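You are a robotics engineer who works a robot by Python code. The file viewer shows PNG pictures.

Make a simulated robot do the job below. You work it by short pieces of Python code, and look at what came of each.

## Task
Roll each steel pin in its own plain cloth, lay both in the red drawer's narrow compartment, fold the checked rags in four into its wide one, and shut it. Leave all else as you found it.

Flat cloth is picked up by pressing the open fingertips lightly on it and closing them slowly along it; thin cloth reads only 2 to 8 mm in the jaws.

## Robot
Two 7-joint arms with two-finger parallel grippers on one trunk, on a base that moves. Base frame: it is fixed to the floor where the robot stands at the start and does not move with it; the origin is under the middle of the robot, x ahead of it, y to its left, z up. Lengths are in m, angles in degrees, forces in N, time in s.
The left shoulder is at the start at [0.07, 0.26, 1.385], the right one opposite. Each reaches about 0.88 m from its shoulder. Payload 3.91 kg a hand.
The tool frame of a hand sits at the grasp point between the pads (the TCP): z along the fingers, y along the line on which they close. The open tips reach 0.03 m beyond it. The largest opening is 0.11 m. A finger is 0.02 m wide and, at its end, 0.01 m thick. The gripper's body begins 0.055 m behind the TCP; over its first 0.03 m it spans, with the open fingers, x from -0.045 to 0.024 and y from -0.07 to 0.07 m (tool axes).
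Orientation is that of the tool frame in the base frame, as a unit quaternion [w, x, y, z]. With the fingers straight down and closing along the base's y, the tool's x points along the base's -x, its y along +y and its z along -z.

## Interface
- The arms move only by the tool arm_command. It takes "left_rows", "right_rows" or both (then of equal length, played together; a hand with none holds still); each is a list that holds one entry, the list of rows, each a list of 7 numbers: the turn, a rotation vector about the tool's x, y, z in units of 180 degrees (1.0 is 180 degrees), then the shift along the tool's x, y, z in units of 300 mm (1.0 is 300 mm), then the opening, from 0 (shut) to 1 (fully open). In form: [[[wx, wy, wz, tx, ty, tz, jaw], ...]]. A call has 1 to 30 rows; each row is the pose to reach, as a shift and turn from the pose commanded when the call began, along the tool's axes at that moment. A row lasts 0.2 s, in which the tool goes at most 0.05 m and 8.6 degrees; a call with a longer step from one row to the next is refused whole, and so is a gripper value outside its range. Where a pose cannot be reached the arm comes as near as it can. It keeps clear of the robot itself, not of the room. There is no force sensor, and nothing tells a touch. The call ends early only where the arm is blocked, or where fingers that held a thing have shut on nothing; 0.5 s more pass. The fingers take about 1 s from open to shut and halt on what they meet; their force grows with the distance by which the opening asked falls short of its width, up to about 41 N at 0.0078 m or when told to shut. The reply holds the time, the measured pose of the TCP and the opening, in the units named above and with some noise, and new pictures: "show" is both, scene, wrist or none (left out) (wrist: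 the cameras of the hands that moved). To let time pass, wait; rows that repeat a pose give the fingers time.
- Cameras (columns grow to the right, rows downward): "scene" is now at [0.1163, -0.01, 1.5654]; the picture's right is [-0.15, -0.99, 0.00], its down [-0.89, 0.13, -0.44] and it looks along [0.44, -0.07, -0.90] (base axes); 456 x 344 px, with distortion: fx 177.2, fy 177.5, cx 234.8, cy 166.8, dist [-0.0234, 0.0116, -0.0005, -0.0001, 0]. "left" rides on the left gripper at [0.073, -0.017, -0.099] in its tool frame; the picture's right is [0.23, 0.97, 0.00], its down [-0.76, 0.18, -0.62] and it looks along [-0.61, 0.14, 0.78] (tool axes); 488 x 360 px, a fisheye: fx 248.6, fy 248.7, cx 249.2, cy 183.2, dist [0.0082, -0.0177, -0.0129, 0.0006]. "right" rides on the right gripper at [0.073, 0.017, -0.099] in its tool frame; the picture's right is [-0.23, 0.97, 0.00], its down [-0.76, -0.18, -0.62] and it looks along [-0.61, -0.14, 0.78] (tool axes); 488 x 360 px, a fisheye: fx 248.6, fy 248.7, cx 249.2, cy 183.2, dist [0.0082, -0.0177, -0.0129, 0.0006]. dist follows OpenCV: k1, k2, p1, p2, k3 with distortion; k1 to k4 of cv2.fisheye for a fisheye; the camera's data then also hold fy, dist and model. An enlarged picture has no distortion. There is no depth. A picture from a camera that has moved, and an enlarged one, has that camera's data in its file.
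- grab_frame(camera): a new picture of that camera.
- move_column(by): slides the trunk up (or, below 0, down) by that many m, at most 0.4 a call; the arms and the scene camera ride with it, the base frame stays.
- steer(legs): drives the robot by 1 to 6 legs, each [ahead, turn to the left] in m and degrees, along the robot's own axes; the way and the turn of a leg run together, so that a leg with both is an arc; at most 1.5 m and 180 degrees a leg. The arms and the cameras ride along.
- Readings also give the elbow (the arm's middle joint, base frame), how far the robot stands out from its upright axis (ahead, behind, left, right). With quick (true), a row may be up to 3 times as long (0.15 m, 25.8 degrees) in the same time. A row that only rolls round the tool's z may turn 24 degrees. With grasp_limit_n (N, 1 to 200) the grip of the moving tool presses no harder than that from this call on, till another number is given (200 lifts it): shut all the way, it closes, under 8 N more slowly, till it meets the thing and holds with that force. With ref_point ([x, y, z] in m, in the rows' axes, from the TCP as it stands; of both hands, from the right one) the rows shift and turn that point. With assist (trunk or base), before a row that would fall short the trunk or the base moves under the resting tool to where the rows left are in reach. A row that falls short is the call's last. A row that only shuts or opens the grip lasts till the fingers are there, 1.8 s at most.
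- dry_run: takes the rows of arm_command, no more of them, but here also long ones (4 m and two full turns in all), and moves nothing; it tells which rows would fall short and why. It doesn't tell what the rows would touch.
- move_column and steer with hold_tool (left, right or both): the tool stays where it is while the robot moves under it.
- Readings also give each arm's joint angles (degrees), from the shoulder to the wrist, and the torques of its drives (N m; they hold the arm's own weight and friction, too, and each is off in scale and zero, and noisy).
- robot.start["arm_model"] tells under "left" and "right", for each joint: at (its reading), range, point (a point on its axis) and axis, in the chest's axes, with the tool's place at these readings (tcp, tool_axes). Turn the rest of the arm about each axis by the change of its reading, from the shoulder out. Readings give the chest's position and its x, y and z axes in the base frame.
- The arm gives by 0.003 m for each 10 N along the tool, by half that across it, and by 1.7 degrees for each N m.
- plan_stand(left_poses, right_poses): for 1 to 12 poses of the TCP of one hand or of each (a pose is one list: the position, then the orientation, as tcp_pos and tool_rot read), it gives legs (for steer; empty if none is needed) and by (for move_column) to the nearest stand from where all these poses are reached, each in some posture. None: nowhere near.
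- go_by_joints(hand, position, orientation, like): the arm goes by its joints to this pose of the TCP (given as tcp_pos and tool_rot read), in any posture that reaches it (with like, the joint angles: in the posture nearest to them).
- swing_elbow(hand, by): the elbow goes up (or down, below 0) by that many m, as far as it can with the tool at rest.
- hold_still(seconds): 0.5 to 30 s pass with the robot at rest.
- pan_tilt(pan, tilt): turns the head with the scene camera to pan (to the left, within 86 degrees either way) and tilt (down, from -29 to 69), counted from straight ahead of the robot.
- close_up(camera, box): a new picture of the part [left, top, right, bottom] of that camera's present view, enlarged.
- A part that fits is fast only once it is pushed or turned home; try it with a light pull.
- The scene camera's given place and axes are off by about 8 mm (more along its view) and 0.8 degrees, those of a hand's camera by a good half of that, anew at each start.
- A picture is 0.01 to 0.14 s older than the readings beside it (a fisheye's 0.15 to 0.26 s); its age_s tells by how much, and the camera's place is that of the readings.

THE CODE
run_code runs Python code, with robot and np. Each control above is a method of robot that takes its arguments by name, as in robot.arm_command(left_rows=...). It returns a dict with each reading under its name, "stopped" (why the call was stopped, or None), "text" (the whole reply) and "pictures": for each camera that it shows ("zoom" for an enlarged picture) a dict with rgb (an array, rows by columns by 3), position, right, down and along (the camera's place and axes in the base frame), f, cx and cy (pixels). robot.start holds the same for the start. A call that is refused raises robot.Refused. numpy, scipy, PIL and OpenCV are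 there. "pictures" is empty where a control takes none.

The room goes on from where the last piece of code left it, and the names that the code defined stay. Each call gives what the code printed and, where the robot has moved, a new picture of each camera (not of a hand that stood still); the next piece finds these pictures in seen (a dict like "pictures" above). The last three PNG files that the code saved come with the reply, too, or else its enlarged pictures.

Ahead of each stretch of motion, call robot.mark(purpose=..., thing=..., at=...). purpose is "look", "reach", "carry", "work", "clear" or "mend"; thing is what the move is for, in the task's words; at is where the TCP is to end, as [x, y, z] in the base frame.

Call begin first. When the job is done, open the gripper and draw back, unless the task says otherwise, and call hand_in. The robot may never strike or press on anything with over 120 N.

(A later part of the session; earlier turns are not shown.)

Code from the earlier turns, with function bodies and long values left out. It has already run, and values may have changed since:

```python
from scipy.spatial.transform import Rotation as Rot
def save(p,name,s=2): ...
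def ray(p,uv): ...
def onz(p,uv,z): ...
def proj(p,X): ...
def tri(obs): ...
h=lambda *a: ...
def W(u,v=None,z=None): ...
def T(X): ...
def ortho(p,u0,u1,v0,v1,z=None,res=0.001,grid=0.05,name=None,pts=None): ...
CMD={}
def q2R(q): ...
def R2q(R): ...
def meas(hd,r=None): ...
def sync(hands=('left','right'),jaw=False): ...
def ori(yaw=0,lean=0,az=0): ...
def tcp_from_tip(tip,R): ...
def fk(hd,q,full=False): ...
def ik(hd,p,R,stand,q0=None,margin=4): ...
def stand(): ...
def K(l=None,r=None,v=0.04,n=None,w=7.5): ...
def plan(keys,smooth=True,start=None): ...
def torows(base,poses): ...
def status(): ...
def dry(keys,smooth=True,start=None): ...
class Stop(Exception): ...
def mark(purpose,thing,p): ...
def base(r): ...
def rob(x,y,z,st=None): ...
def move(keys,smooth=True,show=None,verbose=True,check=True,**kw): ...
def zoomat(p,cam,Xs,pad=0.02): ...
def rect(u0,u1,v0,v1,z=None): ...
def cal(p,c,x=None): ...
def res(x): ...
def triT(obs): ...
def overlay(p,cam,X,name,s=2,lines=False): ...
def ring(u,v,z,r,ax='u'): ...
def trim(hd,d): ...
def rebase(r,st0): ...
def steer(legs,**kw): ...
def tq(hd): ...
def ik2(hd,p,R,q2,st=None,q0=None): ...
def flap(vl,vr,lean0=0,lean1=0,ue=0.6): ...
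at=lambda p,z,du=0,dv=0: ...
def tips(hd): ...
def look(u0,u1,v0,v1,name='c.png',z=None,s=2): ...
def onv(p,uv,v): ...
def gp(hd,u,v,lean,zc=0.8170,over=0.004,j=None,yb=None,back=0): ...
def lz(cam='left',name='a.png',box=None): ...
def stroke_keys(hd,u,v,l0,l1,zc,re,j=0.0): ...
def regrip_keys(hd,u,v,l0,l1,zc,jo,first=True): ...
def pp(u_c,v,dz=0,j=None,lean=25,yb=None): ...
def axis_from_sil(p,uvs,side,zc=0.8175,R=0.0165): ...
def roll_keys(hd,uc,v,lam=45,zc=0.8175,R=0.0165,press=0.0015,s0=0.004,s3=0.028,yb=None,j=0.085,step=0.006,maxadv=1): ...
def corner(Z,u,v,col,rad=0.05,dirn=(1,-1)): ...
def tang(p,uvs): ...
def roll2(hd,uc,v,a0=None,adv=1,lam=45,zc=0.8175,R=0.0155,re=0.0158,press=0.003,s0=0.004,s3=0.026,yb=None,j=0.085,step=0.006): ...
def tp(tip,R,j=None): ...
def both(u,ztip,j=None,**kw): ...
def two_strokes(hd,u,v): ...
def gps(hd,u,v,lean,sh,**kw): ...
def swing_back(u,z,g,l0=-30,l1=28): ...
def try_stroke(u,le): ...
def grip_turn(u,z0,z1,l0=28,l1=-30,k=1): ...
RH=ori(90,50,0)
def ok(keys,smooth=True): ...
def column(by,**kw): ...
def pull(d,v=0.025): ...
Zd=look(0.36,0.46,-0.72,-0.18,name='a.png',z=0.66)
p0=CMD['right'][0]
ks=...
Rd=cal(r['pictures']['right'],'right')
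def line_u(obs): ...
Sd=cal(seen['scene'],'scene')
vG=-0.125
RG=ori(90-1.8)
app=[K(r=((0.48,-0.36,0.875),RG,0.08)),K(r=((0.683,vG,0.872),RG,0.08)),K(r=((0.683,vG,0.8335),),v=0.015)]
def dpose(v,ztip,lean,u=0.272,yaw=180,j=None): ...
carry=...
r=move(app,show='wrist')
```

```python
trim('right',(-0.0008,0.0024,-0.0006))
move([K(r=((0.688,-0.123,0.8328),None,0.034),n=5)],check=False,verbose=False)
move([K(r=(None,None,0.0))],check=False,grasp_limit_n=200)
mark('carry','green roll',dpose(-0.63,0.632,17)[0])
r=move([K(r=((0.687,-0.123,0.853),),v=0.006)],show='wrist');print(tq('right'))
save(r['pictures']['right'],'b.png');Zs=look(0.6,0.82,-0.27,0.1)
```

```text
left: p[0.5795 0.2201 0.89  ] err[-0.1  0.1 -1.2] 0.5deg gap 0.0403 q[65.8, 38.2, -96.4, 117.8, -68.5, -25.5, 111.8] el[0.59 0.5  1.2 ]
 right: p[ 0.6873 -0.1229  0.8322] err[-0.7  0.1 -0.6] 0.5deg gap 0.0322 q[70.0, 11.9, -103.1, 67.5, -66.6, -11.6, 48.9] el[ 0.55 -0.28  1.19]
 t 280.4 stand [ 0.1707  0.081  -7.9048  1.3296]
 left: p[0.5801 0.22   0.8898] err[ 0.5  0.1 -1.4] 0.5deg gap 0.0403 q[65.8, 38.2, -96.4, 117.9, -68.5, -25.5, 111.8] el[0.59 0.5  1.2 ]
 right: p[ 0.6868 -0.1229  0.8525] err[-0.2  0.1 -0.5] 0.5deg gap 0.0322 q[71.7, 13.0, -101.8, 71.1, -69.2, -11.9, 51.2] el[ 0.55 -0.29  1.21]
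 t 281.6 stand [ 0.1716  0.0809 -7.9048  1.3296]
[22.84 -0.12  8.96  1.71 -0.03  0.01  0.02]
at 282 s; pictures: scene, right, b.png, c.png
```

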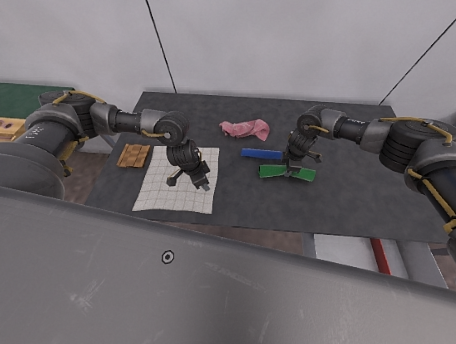

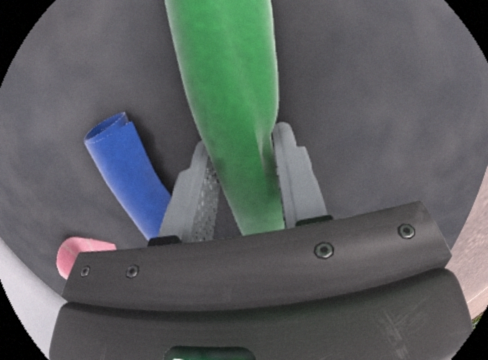

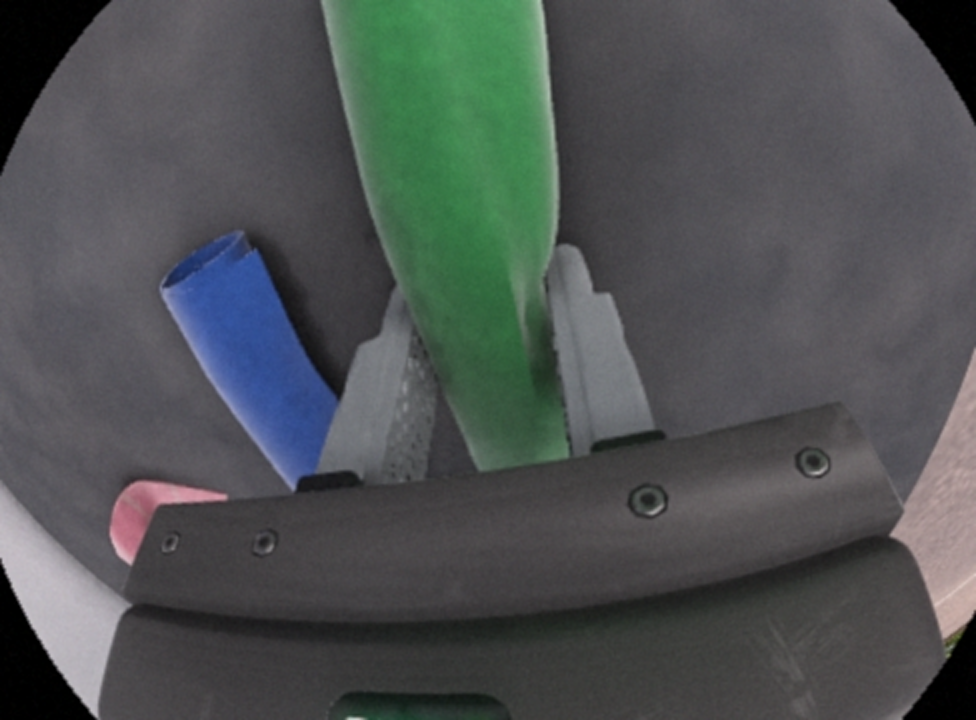

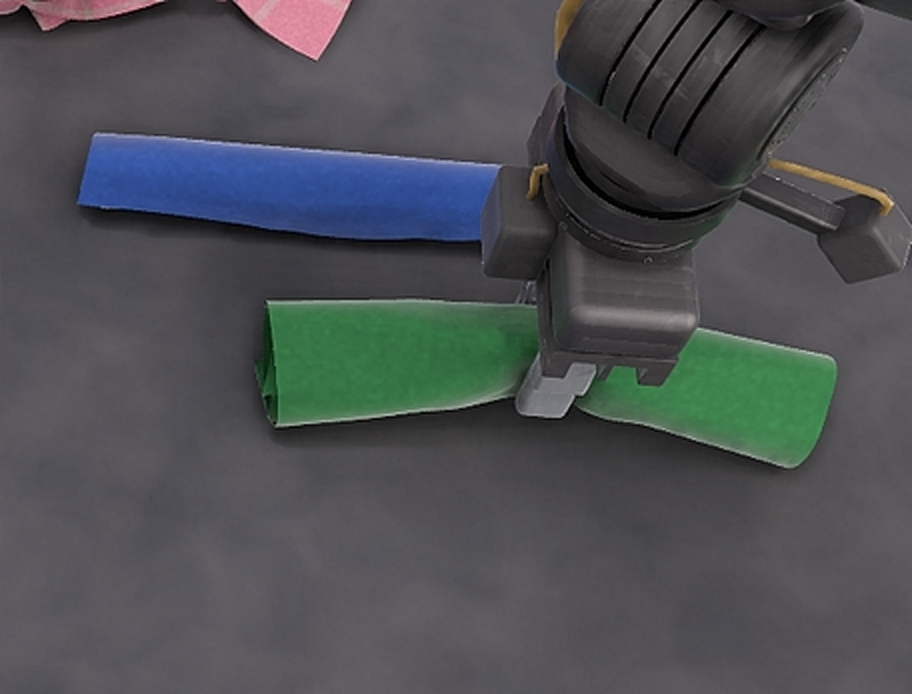

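```python
carry=[K(r=((0.675,-0.135,0.875),),v=0.02),K(r=((0.44,-0.40,0.88),ori(135)),v=0.03,w=6),K(r=dpose(-0.60,0.81,5),v=0.03,w=6),K(r=dpose(-0.606,0.70,8),v=0.025)]
dry(carry+[K(r=dpose(-0.608,0.66,9)),K(r=dpose(-0.626,0.629,10))])
r=move(carry,show='wrist');print(tq('right'))
DL=[(u,v,z) for u in np.arange(0.125,0.5,0.03) for v,z in ((-0.558,0.686),(-0.558,0.625),(-0.674,0.625),(-0.674,0.757))]
overlay(r['pictures']['right'],'right',DL,'a.png')
```

```text
dry 31 : every row is in reach
 left: p[0.5794 0.2194 0.8901] err[-0.1 -0.6 -1.1] 0.5deg gap 0.0403 q[65.8, 38.2, -96.4, 117.9, -68.6, -25.5, 111.9] el[0.59 0.5  1.2 ]
 right: p[ 0.2757 -0.6051  0.7292] err[ 3.7 -3.3 -0.5] 0.3deg gap 0.0322 q[43.3, 74.0, -123.1, 78.8, -11.3, -8.8, -89.1] el[ 0.23 -0.55  1.22]
 t 288.7 stand [ 0.1707  0.0797 -7.9102  1.3293]
[ 6.07 14.29  1.46 -1.59 -0.14 -0.25  0.04]
at 289 s; pictures: scene, right, a.png
```

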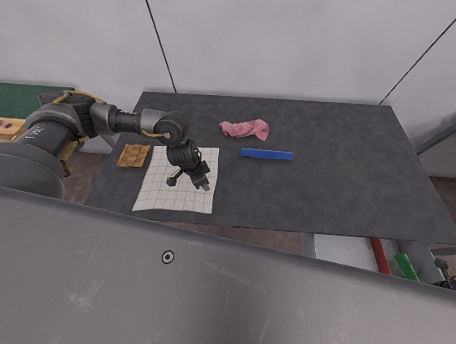

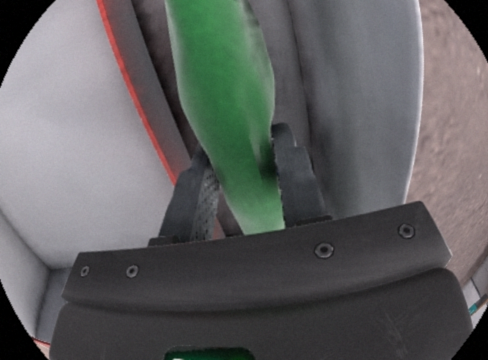

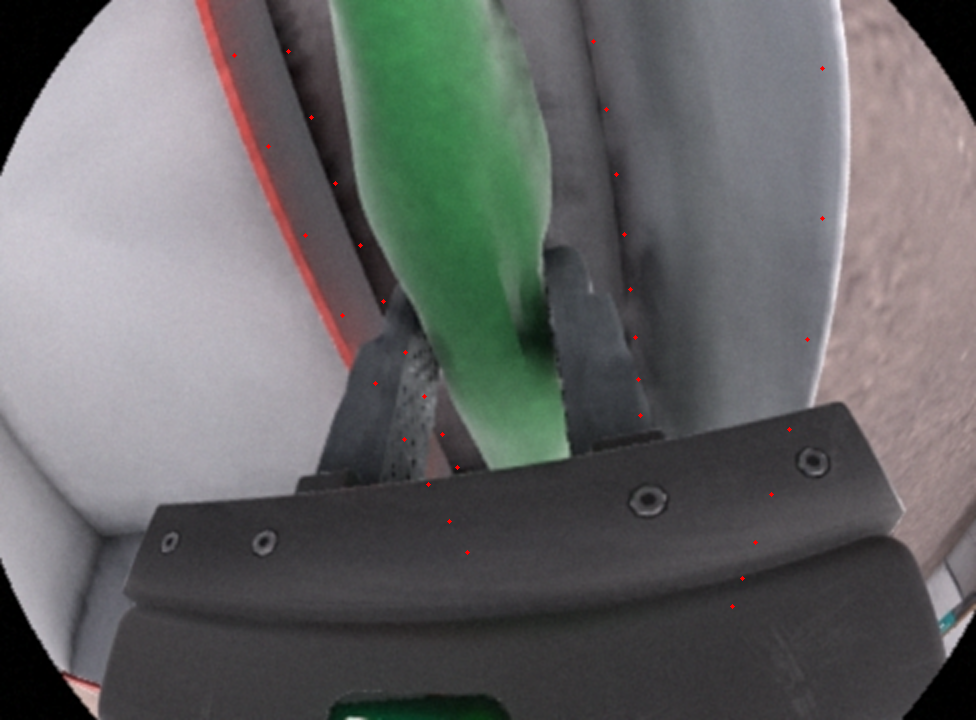

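```python
trim('right',(0.0035,-0.0032,-0.0003))
move([K(r=dpose(-0.604,0.662,8),v=0.02),K(r=dpose(-0.626,0.637,10),v=0.008)],verbose=False);print(meas('right')[0]-CMD['right'][0],tq('right'))
z=0.637
for i in range(5):
    z-=0.003
    move([K(r=dpose(-0.627,z,10))],verbose=False,check=False);e=meas('right')[0]-CMD['right'][0];print(round(z,4),e,tq('right'))
    if e[2]>0.0008: break
p=robot.grab_frame(camera='right')['pictures']['right'];overlay(p,'right',DL,'a.png')
```

```text
[-0.0002  0.0004  0.0003] [ 5.42 16.44  0.06 -2.55 -0.05 -0.33 -0.01]
0.634 [-0.0001  0.0008  0.0004] [ 5.79 16.08  0.21 -2.46 -0.04 -0.33 -0.02]
0.631 [0.0001 0.0005 0.0005] [ 6.24 16.31  0.07 -2.36 -0.07 -0.39  0.  ]
0.628 [-0.      0.0001  0.0013] [ 5.29 15.25  0.11 -2.53 -0.18 -0.36  0.03]
at 293 s; pictures: scene, right, a.png
```

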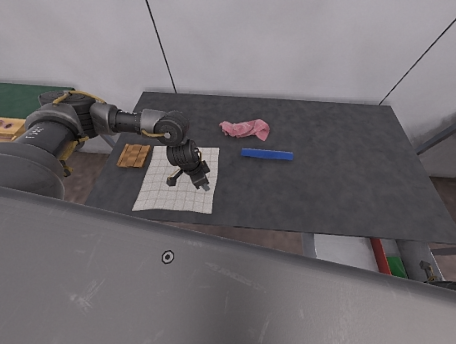

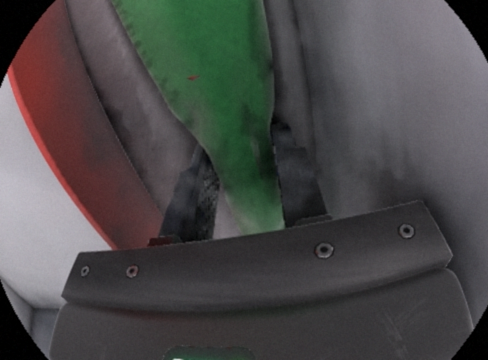

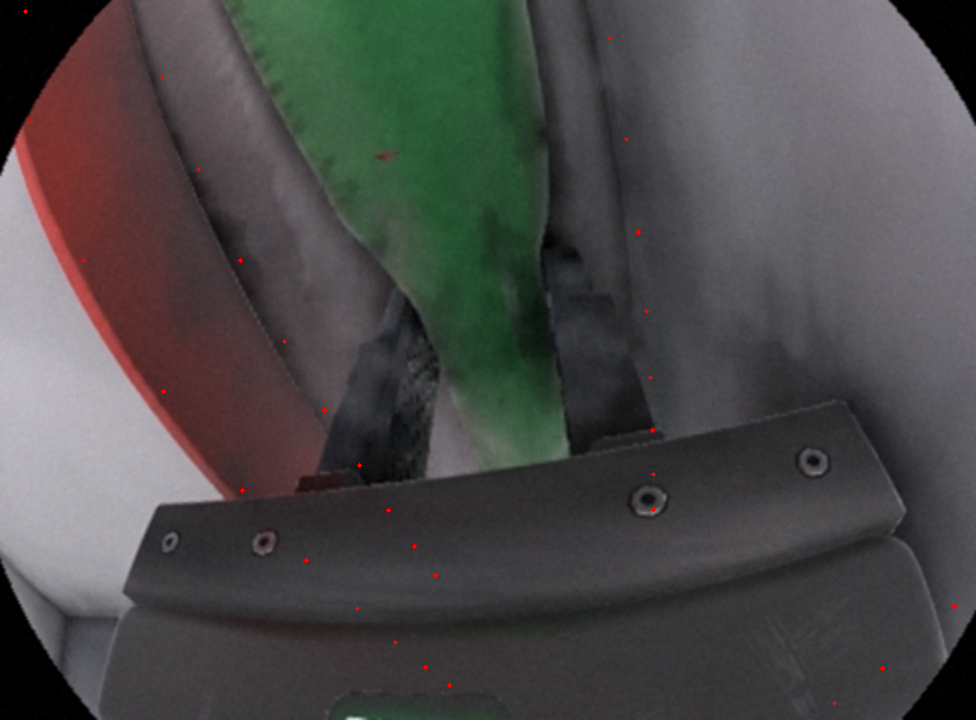

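```python
mark('clear','green roll',dpose(-0.60,0.80,5)[0])
move([K(r=dpose(-0.627,0.6298,10,j=0.043),n=3)],check=False,verbose=False)
r=move([K(r=dpose(-0.620,0.67,10,j=0.043),v=0.015),K(r=dpose(-0.605,0.78,6,j=0.08))],show='wrist')
zr=lz('right',box=[120,0,380,240])
```

```text
left: p[0.5791 0.2204 0.8899] err[-0.5  0.4 -1.3] 0.5deg gap 0.0403 q[65.8, 38.2, -96.4, 117.9, -68.6, -25.5, 111.9] el[0.59 0.5  1.2 ]
 right: p[ 0.2713 -0.6001  0.8114] err[-0.7  1.7  1.6] 0.5deg gap 0.0803 q[50.7, 87.6, -116.7, 93.2, -23.5, -10.8, -95.2] el[ 0.18 -0.56  1.29]
 t 296.1 stand [ 0.1703  0.0813 -7.9048  1.3292]
at 296 s; pictures: scene, right, a.png
```

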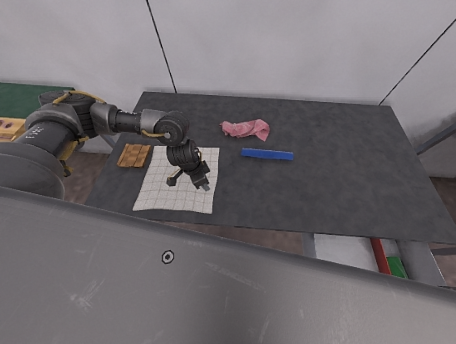

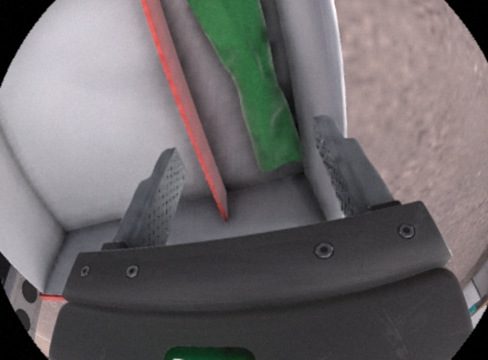

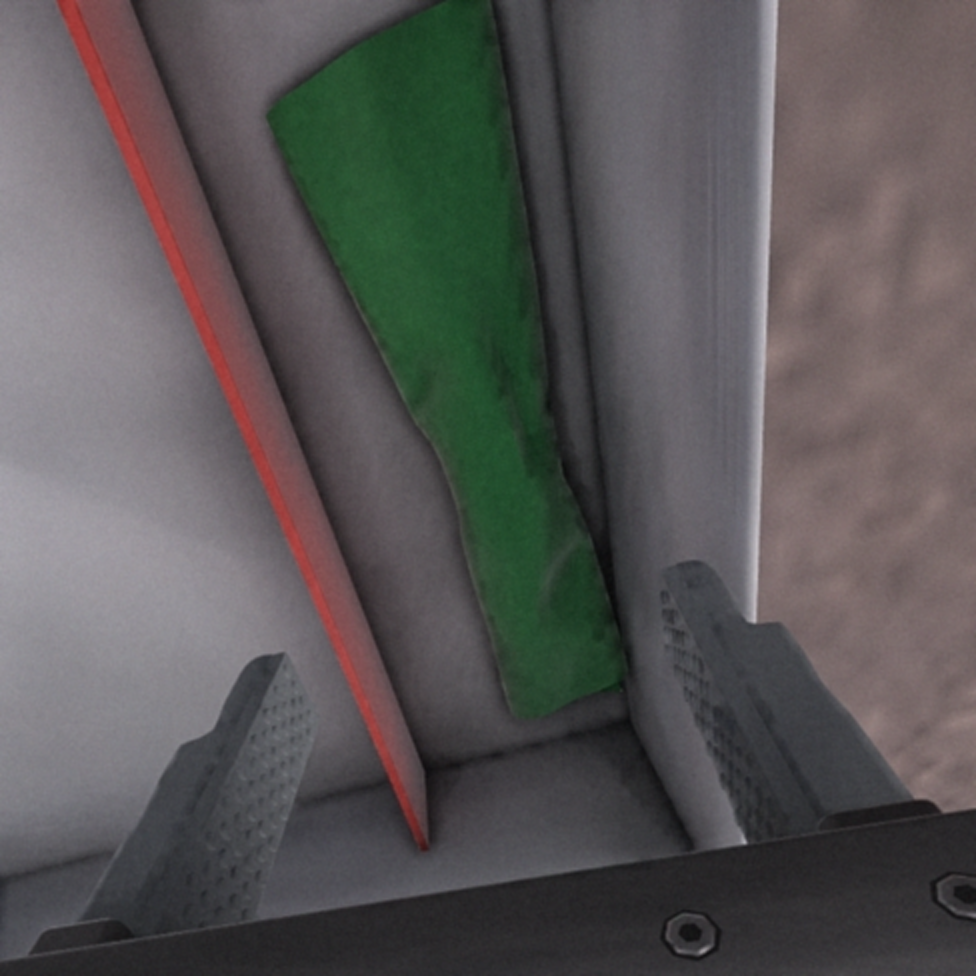

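```python
ortho(zr,0.1,0.45,-0.70,-0.52,z=0.638,res=0.0005,grid=0.02,name='a.png')
Zs=look(0.72,0.83,-0.18,0.1)
ortho(Zs,0.72,0.84,-0.18,0.1,z=0.817,res=0.0004,grid=0.02,name='b.png')
for lean in (0,12,24):
    RB=ori(90-1.7,lean,90-1.7)
    app=[K(r=((0.28,-0.58,0.86),)),K(r=((0.48,-0.38,0.885),ori(125),0.07)),K(r=tp((0.772,-0.043,0.845),RB,0.07)),K(r=tp((0.774,-0.043,0.8025+0.01*np.sin(np.radians(lean))),RB),v=0.015)]
    print(lean);dry(app)
```

```text
0
dry 26 : every row is in reach
12
dry 25 : every row is in reach
24
dry 25 : every row is in reach
at 296 s; pictures: scene, a.png, c.png, b.png
```

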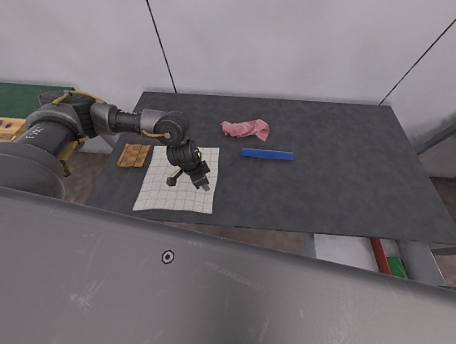

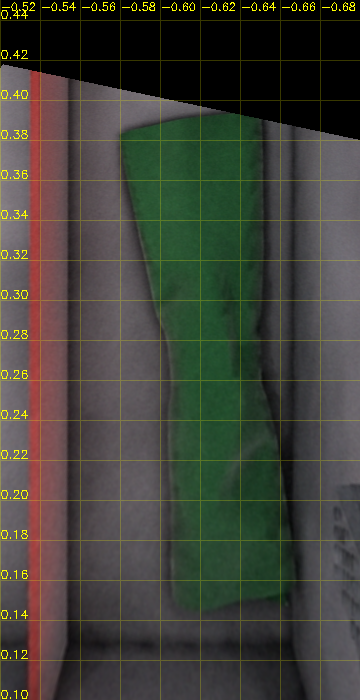

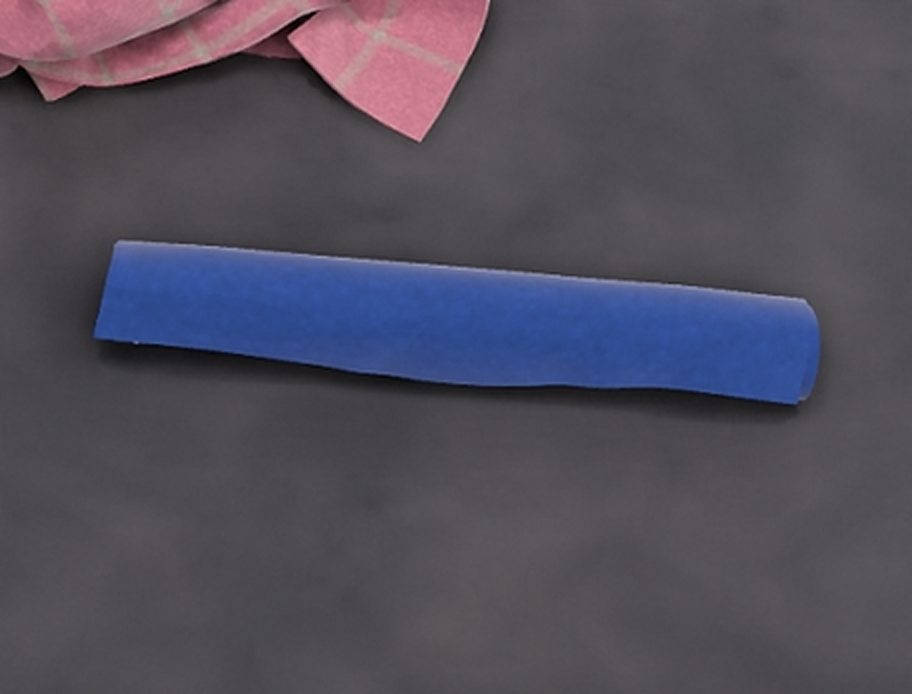

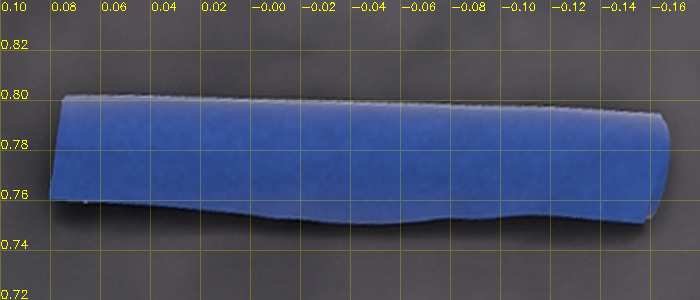

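```python
RB=ori(90-1.7)
app=[K(r=((0.28,-0.58,0.86),)),K(r=((0.48,-0.38,0.885),ori(125),0.07)),K(r=((0.774,-0.043,0.875),RB,0.068)),K(r=((0.774,-0.043,0.840),RB),v=0.015)]
def dp0(v,ztip,lean,u=0.275,j=None): return tp((u,v,ztip),ori(0,lean,90),j)
carry=[K(r=((0.77,-0.055,0.872),),v=0.02),K(r=((0.46,-0.38,0.88),ori(40)),v=0.03,w=6),K(r=dp0(-0.594,0.81,0),v=0.03,w=6),K(r=dp0(-0.592,0.70,6),v=0.025)]
dry(app+carry+[K(r=dp0(-0.59,0.627,6))])
mark('reach','blue roll',(0.777,-0.043,0.8328))
r=move(app,show='wrist');save(r['pictures']['right'],'b.png')
```

```text
dry 60 : every row is in reach
 left: p[0.5797 0.22   0.89  ] err[ 0.1  0.  -1.2] 0.5deg gap 0.0403 q[65.9, 38.2, -96.4, 117.9, -68.6, -25.5, 111.9] el[0.59 0.5  1.2 ]
 right: p[ 0.7701 -0.0391  0.8412] err[-3.9  3.9  1.2] 0.7deg gap 0.0673 q[70.7, -19.2, -134.2, 16.5, -58.5, 28.1, 44.2] el[ 0.54 -0.09  1.19]
 t 301.8 stand [ 0.1709  0.0808 -7.9048  1.3291]
at 302 s; pictures: scene, right, b.png
```

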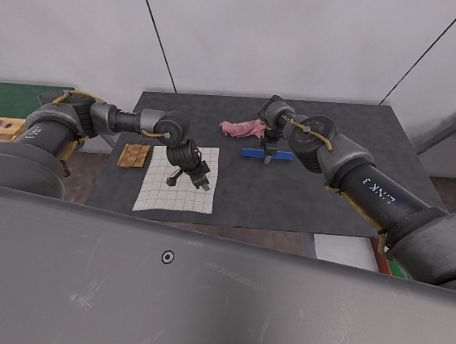

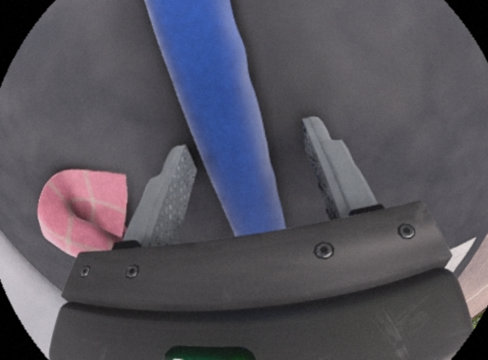

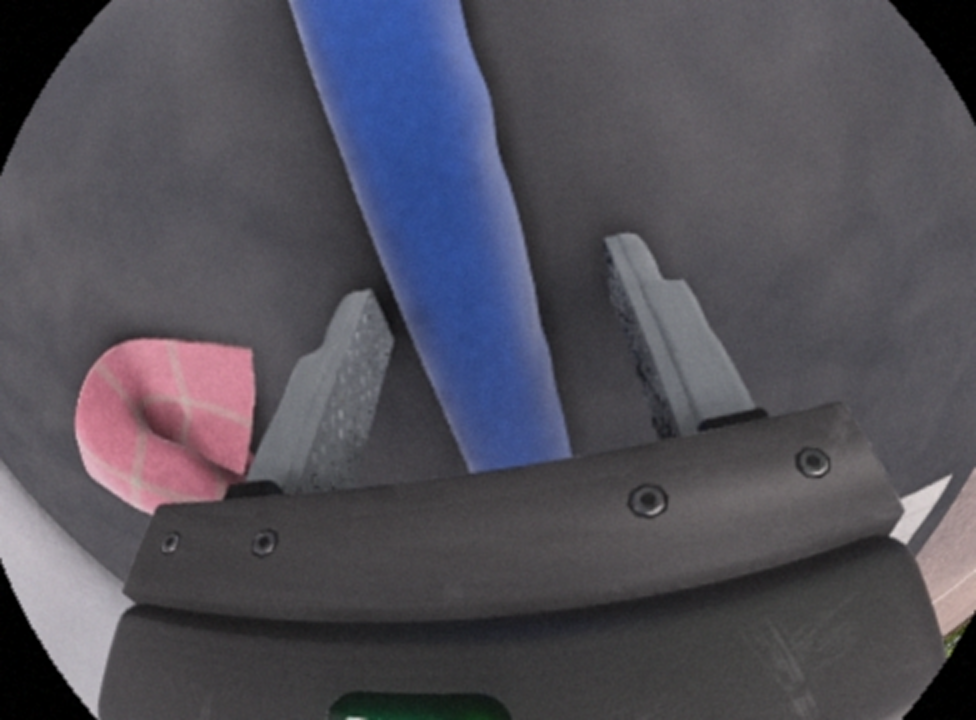

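```python
def fix(hd,rot=(0,0,0),pos=True):
    p,R,j=CMD[hd];CMD[hd]=(meas(hd)[0] if pos else p,Rot.from_rotvec(np.radians(rot))*R,j)
fix('right',(0,0,0.3));fix('left',(0.2,0,0.2))
move([K(r=((0.775,-0.0425,0.8328),RB,0.06),v=0.005),K(r=((0.777,-0.0425,0.8328),None,0.034),n=3)],verbose=False)
move([K(r=(None,None,0.0))],check=False)
mark('carry','blue roll',dp0(-0.59,0.627,6)[0])
r=move([K(r=((0.775,-0.044,0.853),),v=0.006)],show='wrist');print(tq('right'))
save(r['pictures']['right'],'b.png');Zs=look(0.7,0.85,-0.2,0.12)
```

```text
left: p[0.5797 0.2202 0.8898] err[ 0.1  0.2 -0.2] 0.4deg gap 0.0403 q[65.9, 38.2, -96.4, 118.0, -68.6, -25.5, 111.9] el[0.59 0.5  1.2 ]
 right: p[ 0.777  -0.0424  0.8318] err[ 0.   0.1 -1. ] 0.2deg gap 0.0322 q[71.0, -19.4, -147.1, 19.4, -48.6, 36.4, 56.2] el[ 0.54 -0.09  1.19]
 t 305.8 stand [ 0.1711  0.0812 -7.9048  1.3289]
 left: p[0.5804 0.22   0.8896] err[ 0.8 -0.  -0.4] 0.5deg gap 0.0403 q[65.9, 38.2, -96.4, 118.0, -68.6, -25.5, 111.9] el[0.59 0.5  1.2 ]
 right: p[ 0.7752 -0.0442  0.8522] err[ 0.2 -0.2 -0.8] 0.1deg gap 0.0322 q[75.3, -15.6, -134.6, 27.9, -55.4, 26.3, 51.3] el[ 0.56 -0.11  1.22]
 t 307.7 stand [ 0.1721  0.0808 -7.9102  1.3289]
[25.29 -2.55  2.62 -4.62 -0.01  0.01 -0.01]
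at 309 s; pictures: scene, right, b.png, c.png
```

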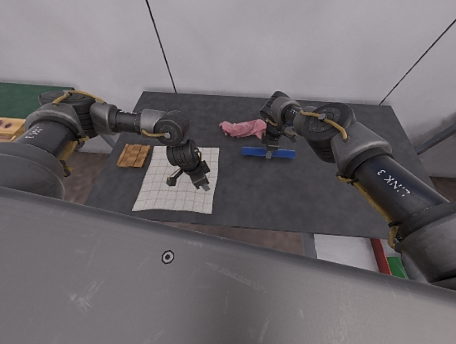

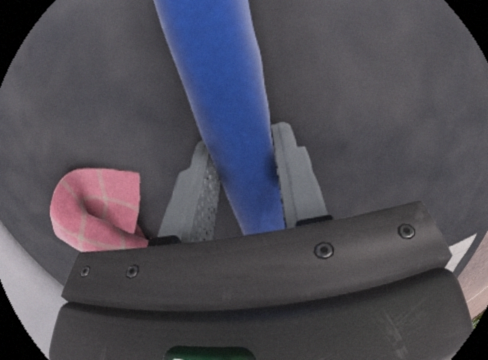

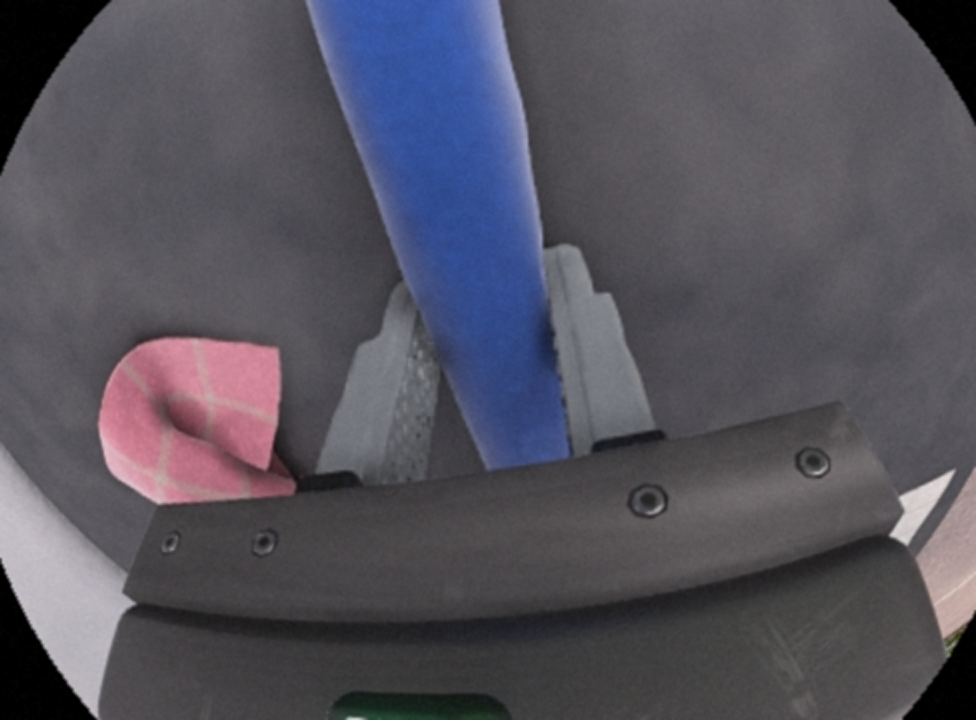

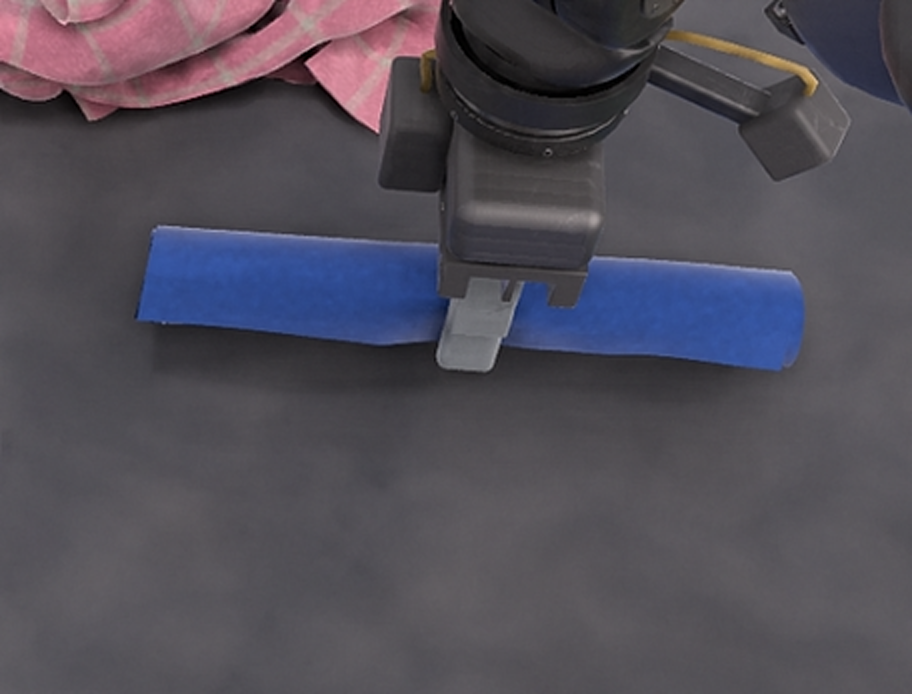

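```python
r=move(carry,show='wrist');print(tq('right'))
DL=[(u,v,z) for u in np.arange(0.125,0.5,0.03) for v,z in ((-0.557,0.686),(-0.557,0.624),(-0.670,0.624),(-0.674,0.757))]
overlay(r['pictures']['right'],'right',DL,'a.png')
```

```text
left: p[0.5794 0.2194 0.8901] err[-0.3 -0.6  0.1] 0.4deg gap 0.0403 q[65.8, 38.2, -96.4, 117.8, -68.5, -25.5, 111.8] el[0.59 0.5  1.2 ]
 right: p[ 0.2734 -0.5954  0.728 ] err[-1.6 -0.2 -1.8] 0.1deg gap 0.0322 q[40.5, 73.3, -120.5, 70.3, -11.0, 12.7, 89.3] el[ 0.23 -0.55  1.22]
 t 317.1 stand [ 0.1705  0.0798 -7.9102  1.3297]
[ 5.65 15.97  2.18 -2.16  0.13  0.18  0.03]
at 317 s; pictures: scene, right, a.png
```

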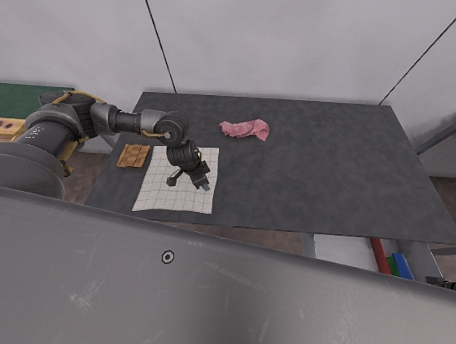

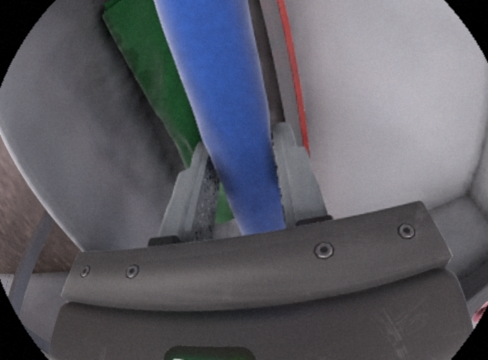

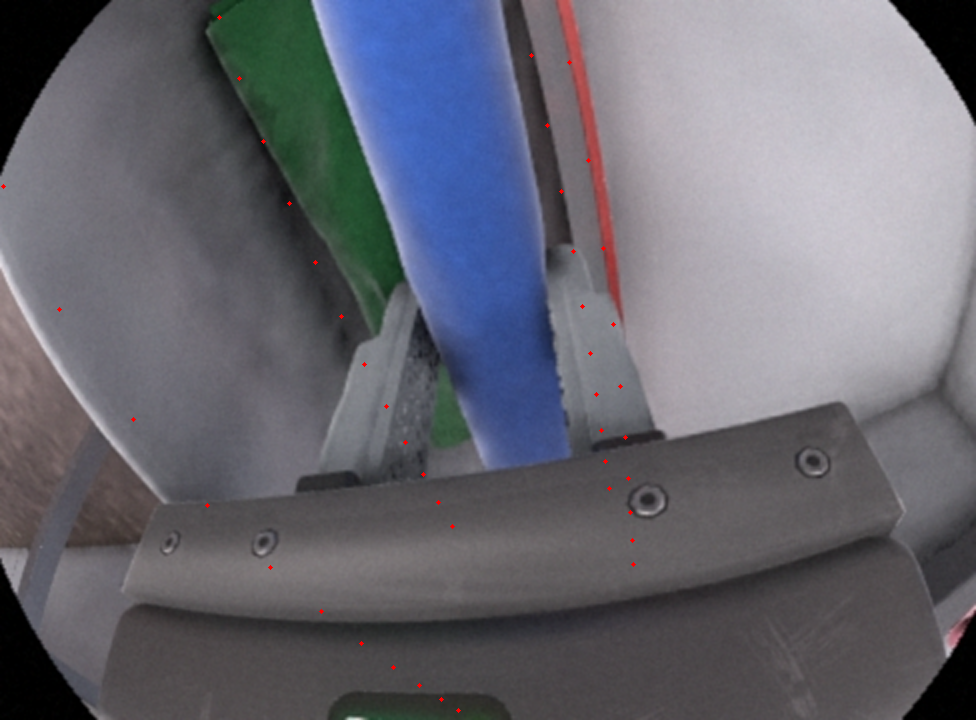

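```python
trim('right',(-0.0015,0,-0.0015))
move([K(r=dp0(-0.586,0.655,6),v=0.015)],verbose=False);print(meas('right')[0]-CMD['right'][0],tq('right'))
for z in (0.645,0.637,0.631,0.628,0.626):
    move([K(r=dp0(-0.586,z,6),v=0.005)],verbose=False,check=False);e=meas('right')[0]-CMD['right'][0];print(round(z,4),e,tq('right'))
    if e[2]>0.0015: break
p=robot.grab_frame(camera='right')['pictures']['right'];save(p,'a.png')
```

```text
[ 0.0019 -0.0012  0.0013] [ 6.79 16.93  1.09 -2.23 -0.02  0.26 -0.02]
0.645 [ 0.001  -0.0008  0.0013] [ 6.2  16.82  1.54 -2.44  0.16  0.1   0.06]
0.637 [ 0.0013 -0.0012  0.001 ] [ 6.15 17.14  0.93 -2.42  0.15  0.15  0.05]
0.631 [ 0.0016 -0.0006  0.0015] [ 5.81 17.63  0.74 -2.87  0.12  0.03  0.  ]
0.628 [ 0.0017 -0.0006  0.0029] [ 5.76 16.48  1.03 -3.17  0.07 -0.08  0.06]
at 323 s; pictures: scene, right, a.png
```

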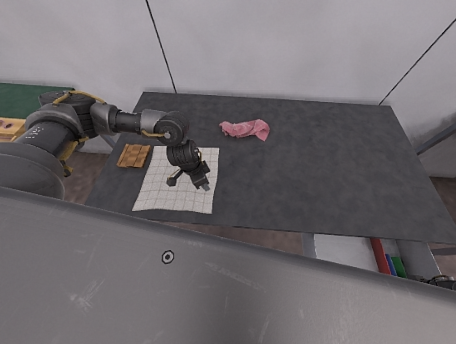

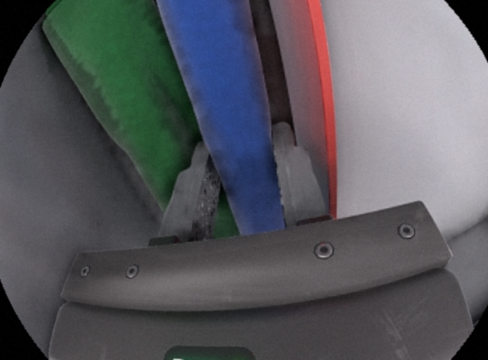

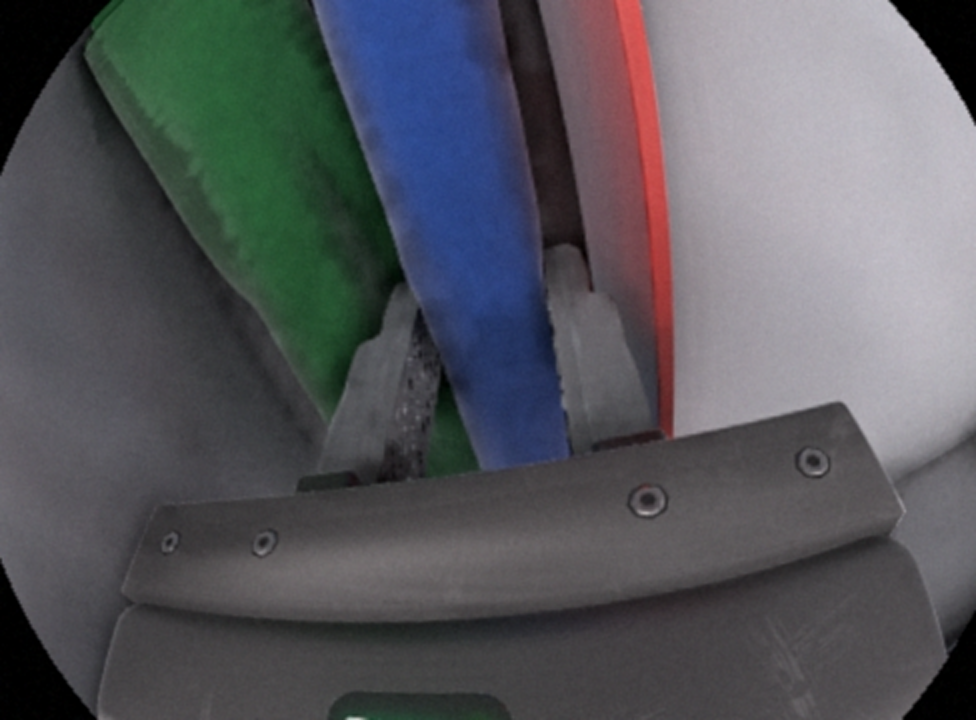

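```python
mark('clear','blue roll',dp0(-0.58,0.80,0)[0])
move([K(r=dp0(-0.587,0.6295,6,j=0.039),n=3)],check=False,verbose=False)
r=move([K(r=dp0(-0.591,0.675,6,j=0.039),v=0.012),K(r=dp0(-0.585,0.80,0,u=0.26,j=0.08))],show='wrist')
zr=lz('right',box=[110,0,370,240])
ortho(zr,0.1,0.45,-0.70,-0.52,z=0.64,res=0.0005,grid=0.02,name='b.png');
```

```text
left: p[0.579  0.2205 0.89  ] err[-0.7  0.4  0. ] 0.4deg gap 0.0403 q[65.8, 38.2, -96.4, 117.9, -68.6, -25.5, 111.9] el[0.59 0.5  1.2 ]
 right: p[ 0.2615 -0.5846  0.8316] err[1.5 0.4 1.6] 0.2deg gap 0.0803 q[52.3, 91.5, -115.4, 95.8, -26.9, -4.4, 83.5] el[ 0.16 -0.56  1.31]
 t 326.4 stand [ 0.1701  0.0813 -7.9048  1.3289]
at 326 s; pictures: scene, right, a.png, b.png
```

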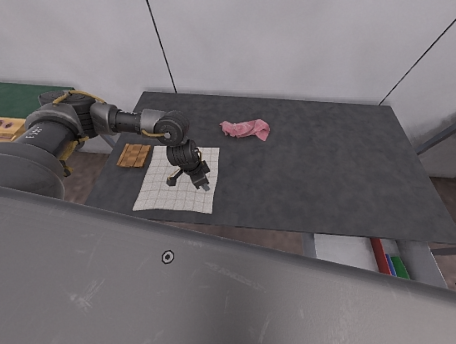

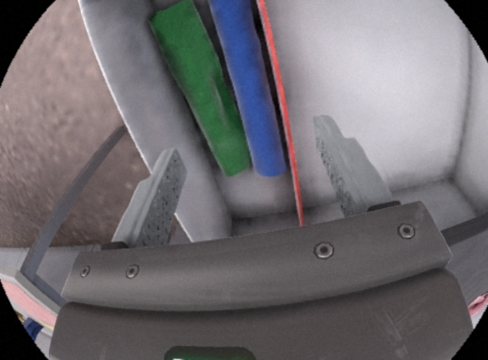

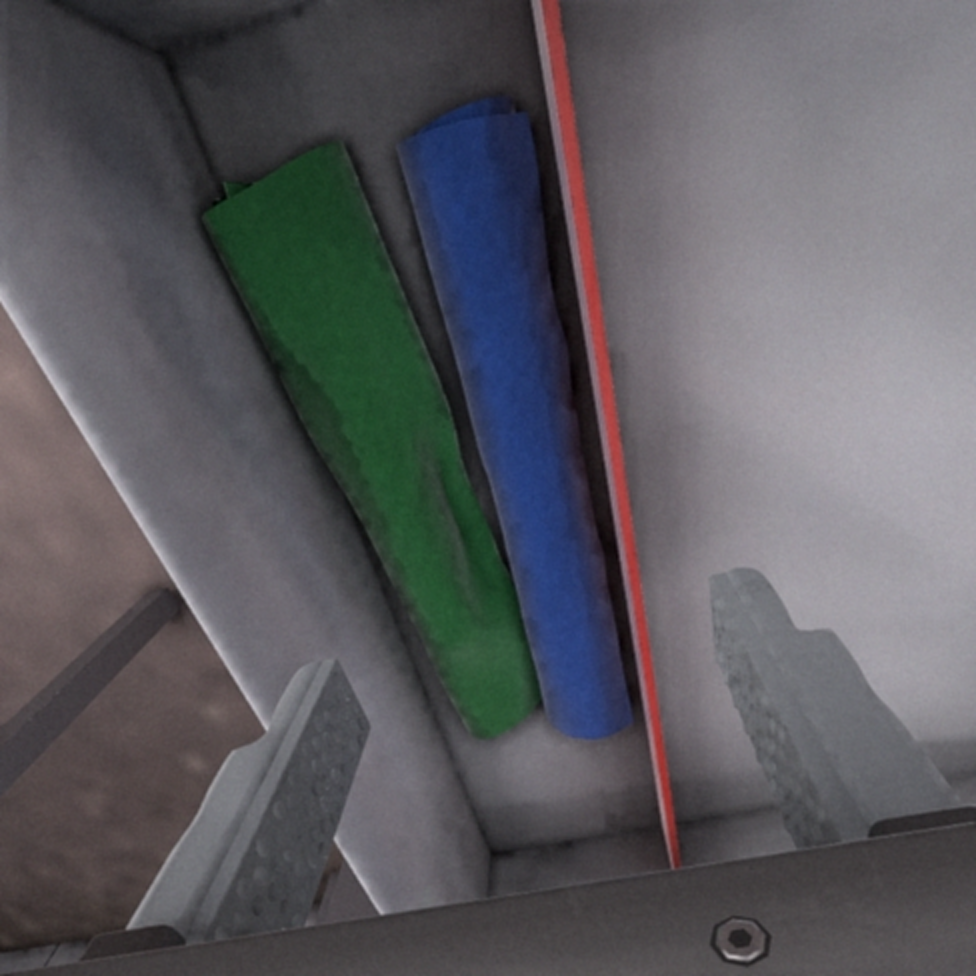

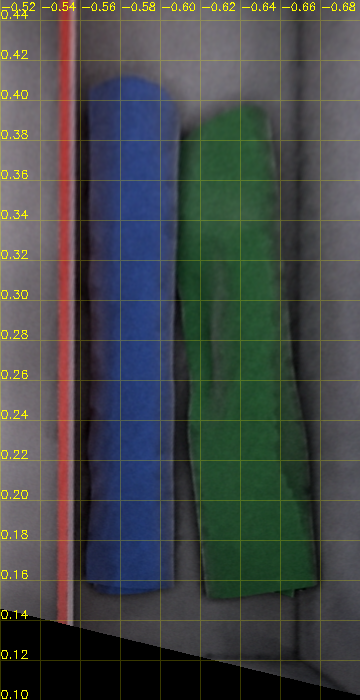

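```python
fix('right');fix('left')
RL1=ori(-89,20,-89);RL2=ori(-90.5,32,-90.5)
kA=[K(l=tp((0.64,0.207,0.83),RL1,0.11),r=((0.30,-0.55,0.865),)),K(l=tp((0.643,0.207,0.812),RL1,0.11),r=((0.5,-0.42,0.88),ori(40),0.03)),K(l=tp((0.643,0.207,0.806),RL1),r=((0.68,-0.36,0.88),ori(80),0.024))]
kB=[K(l=tp((0.617,-0.115,0.8048),RL2))]
def fp(hd,u,v,z,lean=0,j=None): return tp((u,v,z),ori(-90 if hd=='left' else 90,lean,0),j)
kC=[K(l=tp((0.62,-0.10,0.84),RL2)),K(l=fp('left',0.76,0.165,0.83,0,0.024)),K(l=fp('left',0.76,0.165,0.80),r=fp('right',0.76,-0.12,0.80)),K(l=fp('left',0.63,0.165,0.92,15),r=fp('right',0.63,-0.12,0.92,15)),K(l=fp('left',0.48,0.165,0.81,30),r=fp('right',0.48,-0.12,0.81,30))]
dry(kA);dry(kA+kB);dry(kA+kB+kC)
```

```text
dry 17 : every row is in reach
dry 28 : every row is in reach
dry 57 : left hand would fall short: row 30 (row 30: joint 3, 5, 7 at its end (1 is at the shoulder); short by 0.059 m and 4.0 degrees; another posture of the arm reaches the last pose; with assist the robot looks for a place from which the rows are in reach)
right hand would fall short: row 30 (row 30: joint 3, 5 at its end (1 is at the shoulder); short by 0.008 m and 1.0 degrees; another posture of the arm reaches the last pose; with assist the robot looks for a place from which the rows are in reach)
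at 326 s; pictures: scene
```

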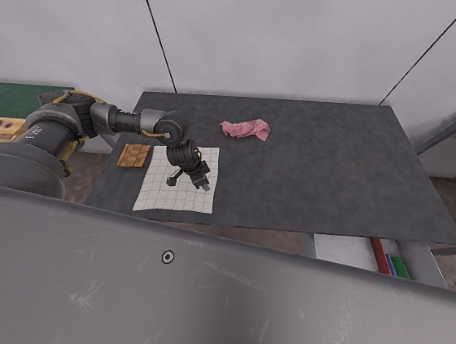

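```python
mark('reach','white checked rag',tp((0.643,0.207,0.806),RL1)[0])
move(kA,verbose=False);print(meas('left')[0]-CMD['left'][0])
z=0.8035
move([K(l=tp((0.643,0.207,z),RL1))],verbose=False,check=False);e=meas('left')[0]-CMD['left'][0];print(e)
if e[2]<0.001:
    z-=0.0015;move([K(l=tp((0.643,0.207,z),RL1))],verbose=False,check=False);print(meas('left')[0]-CMD['left'][0])
mark('carry','white checked rag',tp((0.617,-0.115,0.8048),RL2)[0])
r=move([K(l=tp((0.642,0.195,z),RL1)),K(l=tp((0.617,-0.115,z+0.0016),RL2),v=0.028)],show='wrist')
Zs=look(0.42,0.82,-0.2,0.25)
ortho(Zs,0.42,0.82,-0.2,0.25,z=0.802,res=0.0005,grid=0.05,name='a.png');
```

```text
[0.0005 0.0001 0.0001]
[ 0.0005 -0.0003  0.0016]
 left: p[ 0.6191 -0.0996  0.8326] err[ 2.  -0.5  2.1] 0.1deg gap 0.1097 q[56.5, 2.0, -92.6, 72.1, -42.4, -17.8, 60.6] el[0.59 0.27 1.12]
 right: p[ 0.6795 -0.3615  0.8791] err[-0.5 -1.5 -0.9] 0.2deg gap 0.0245 q[77.6, 37.3, -107.2, 71.3, -63.3, -1.6, 37.2] el[ 0.48 -0.43  1.25]
 t 333.7 stand [ 0.1701  0.0799 -7.9048  1.3285]
at 334 s; pictures: scene, right, left, c.png, a.png
```

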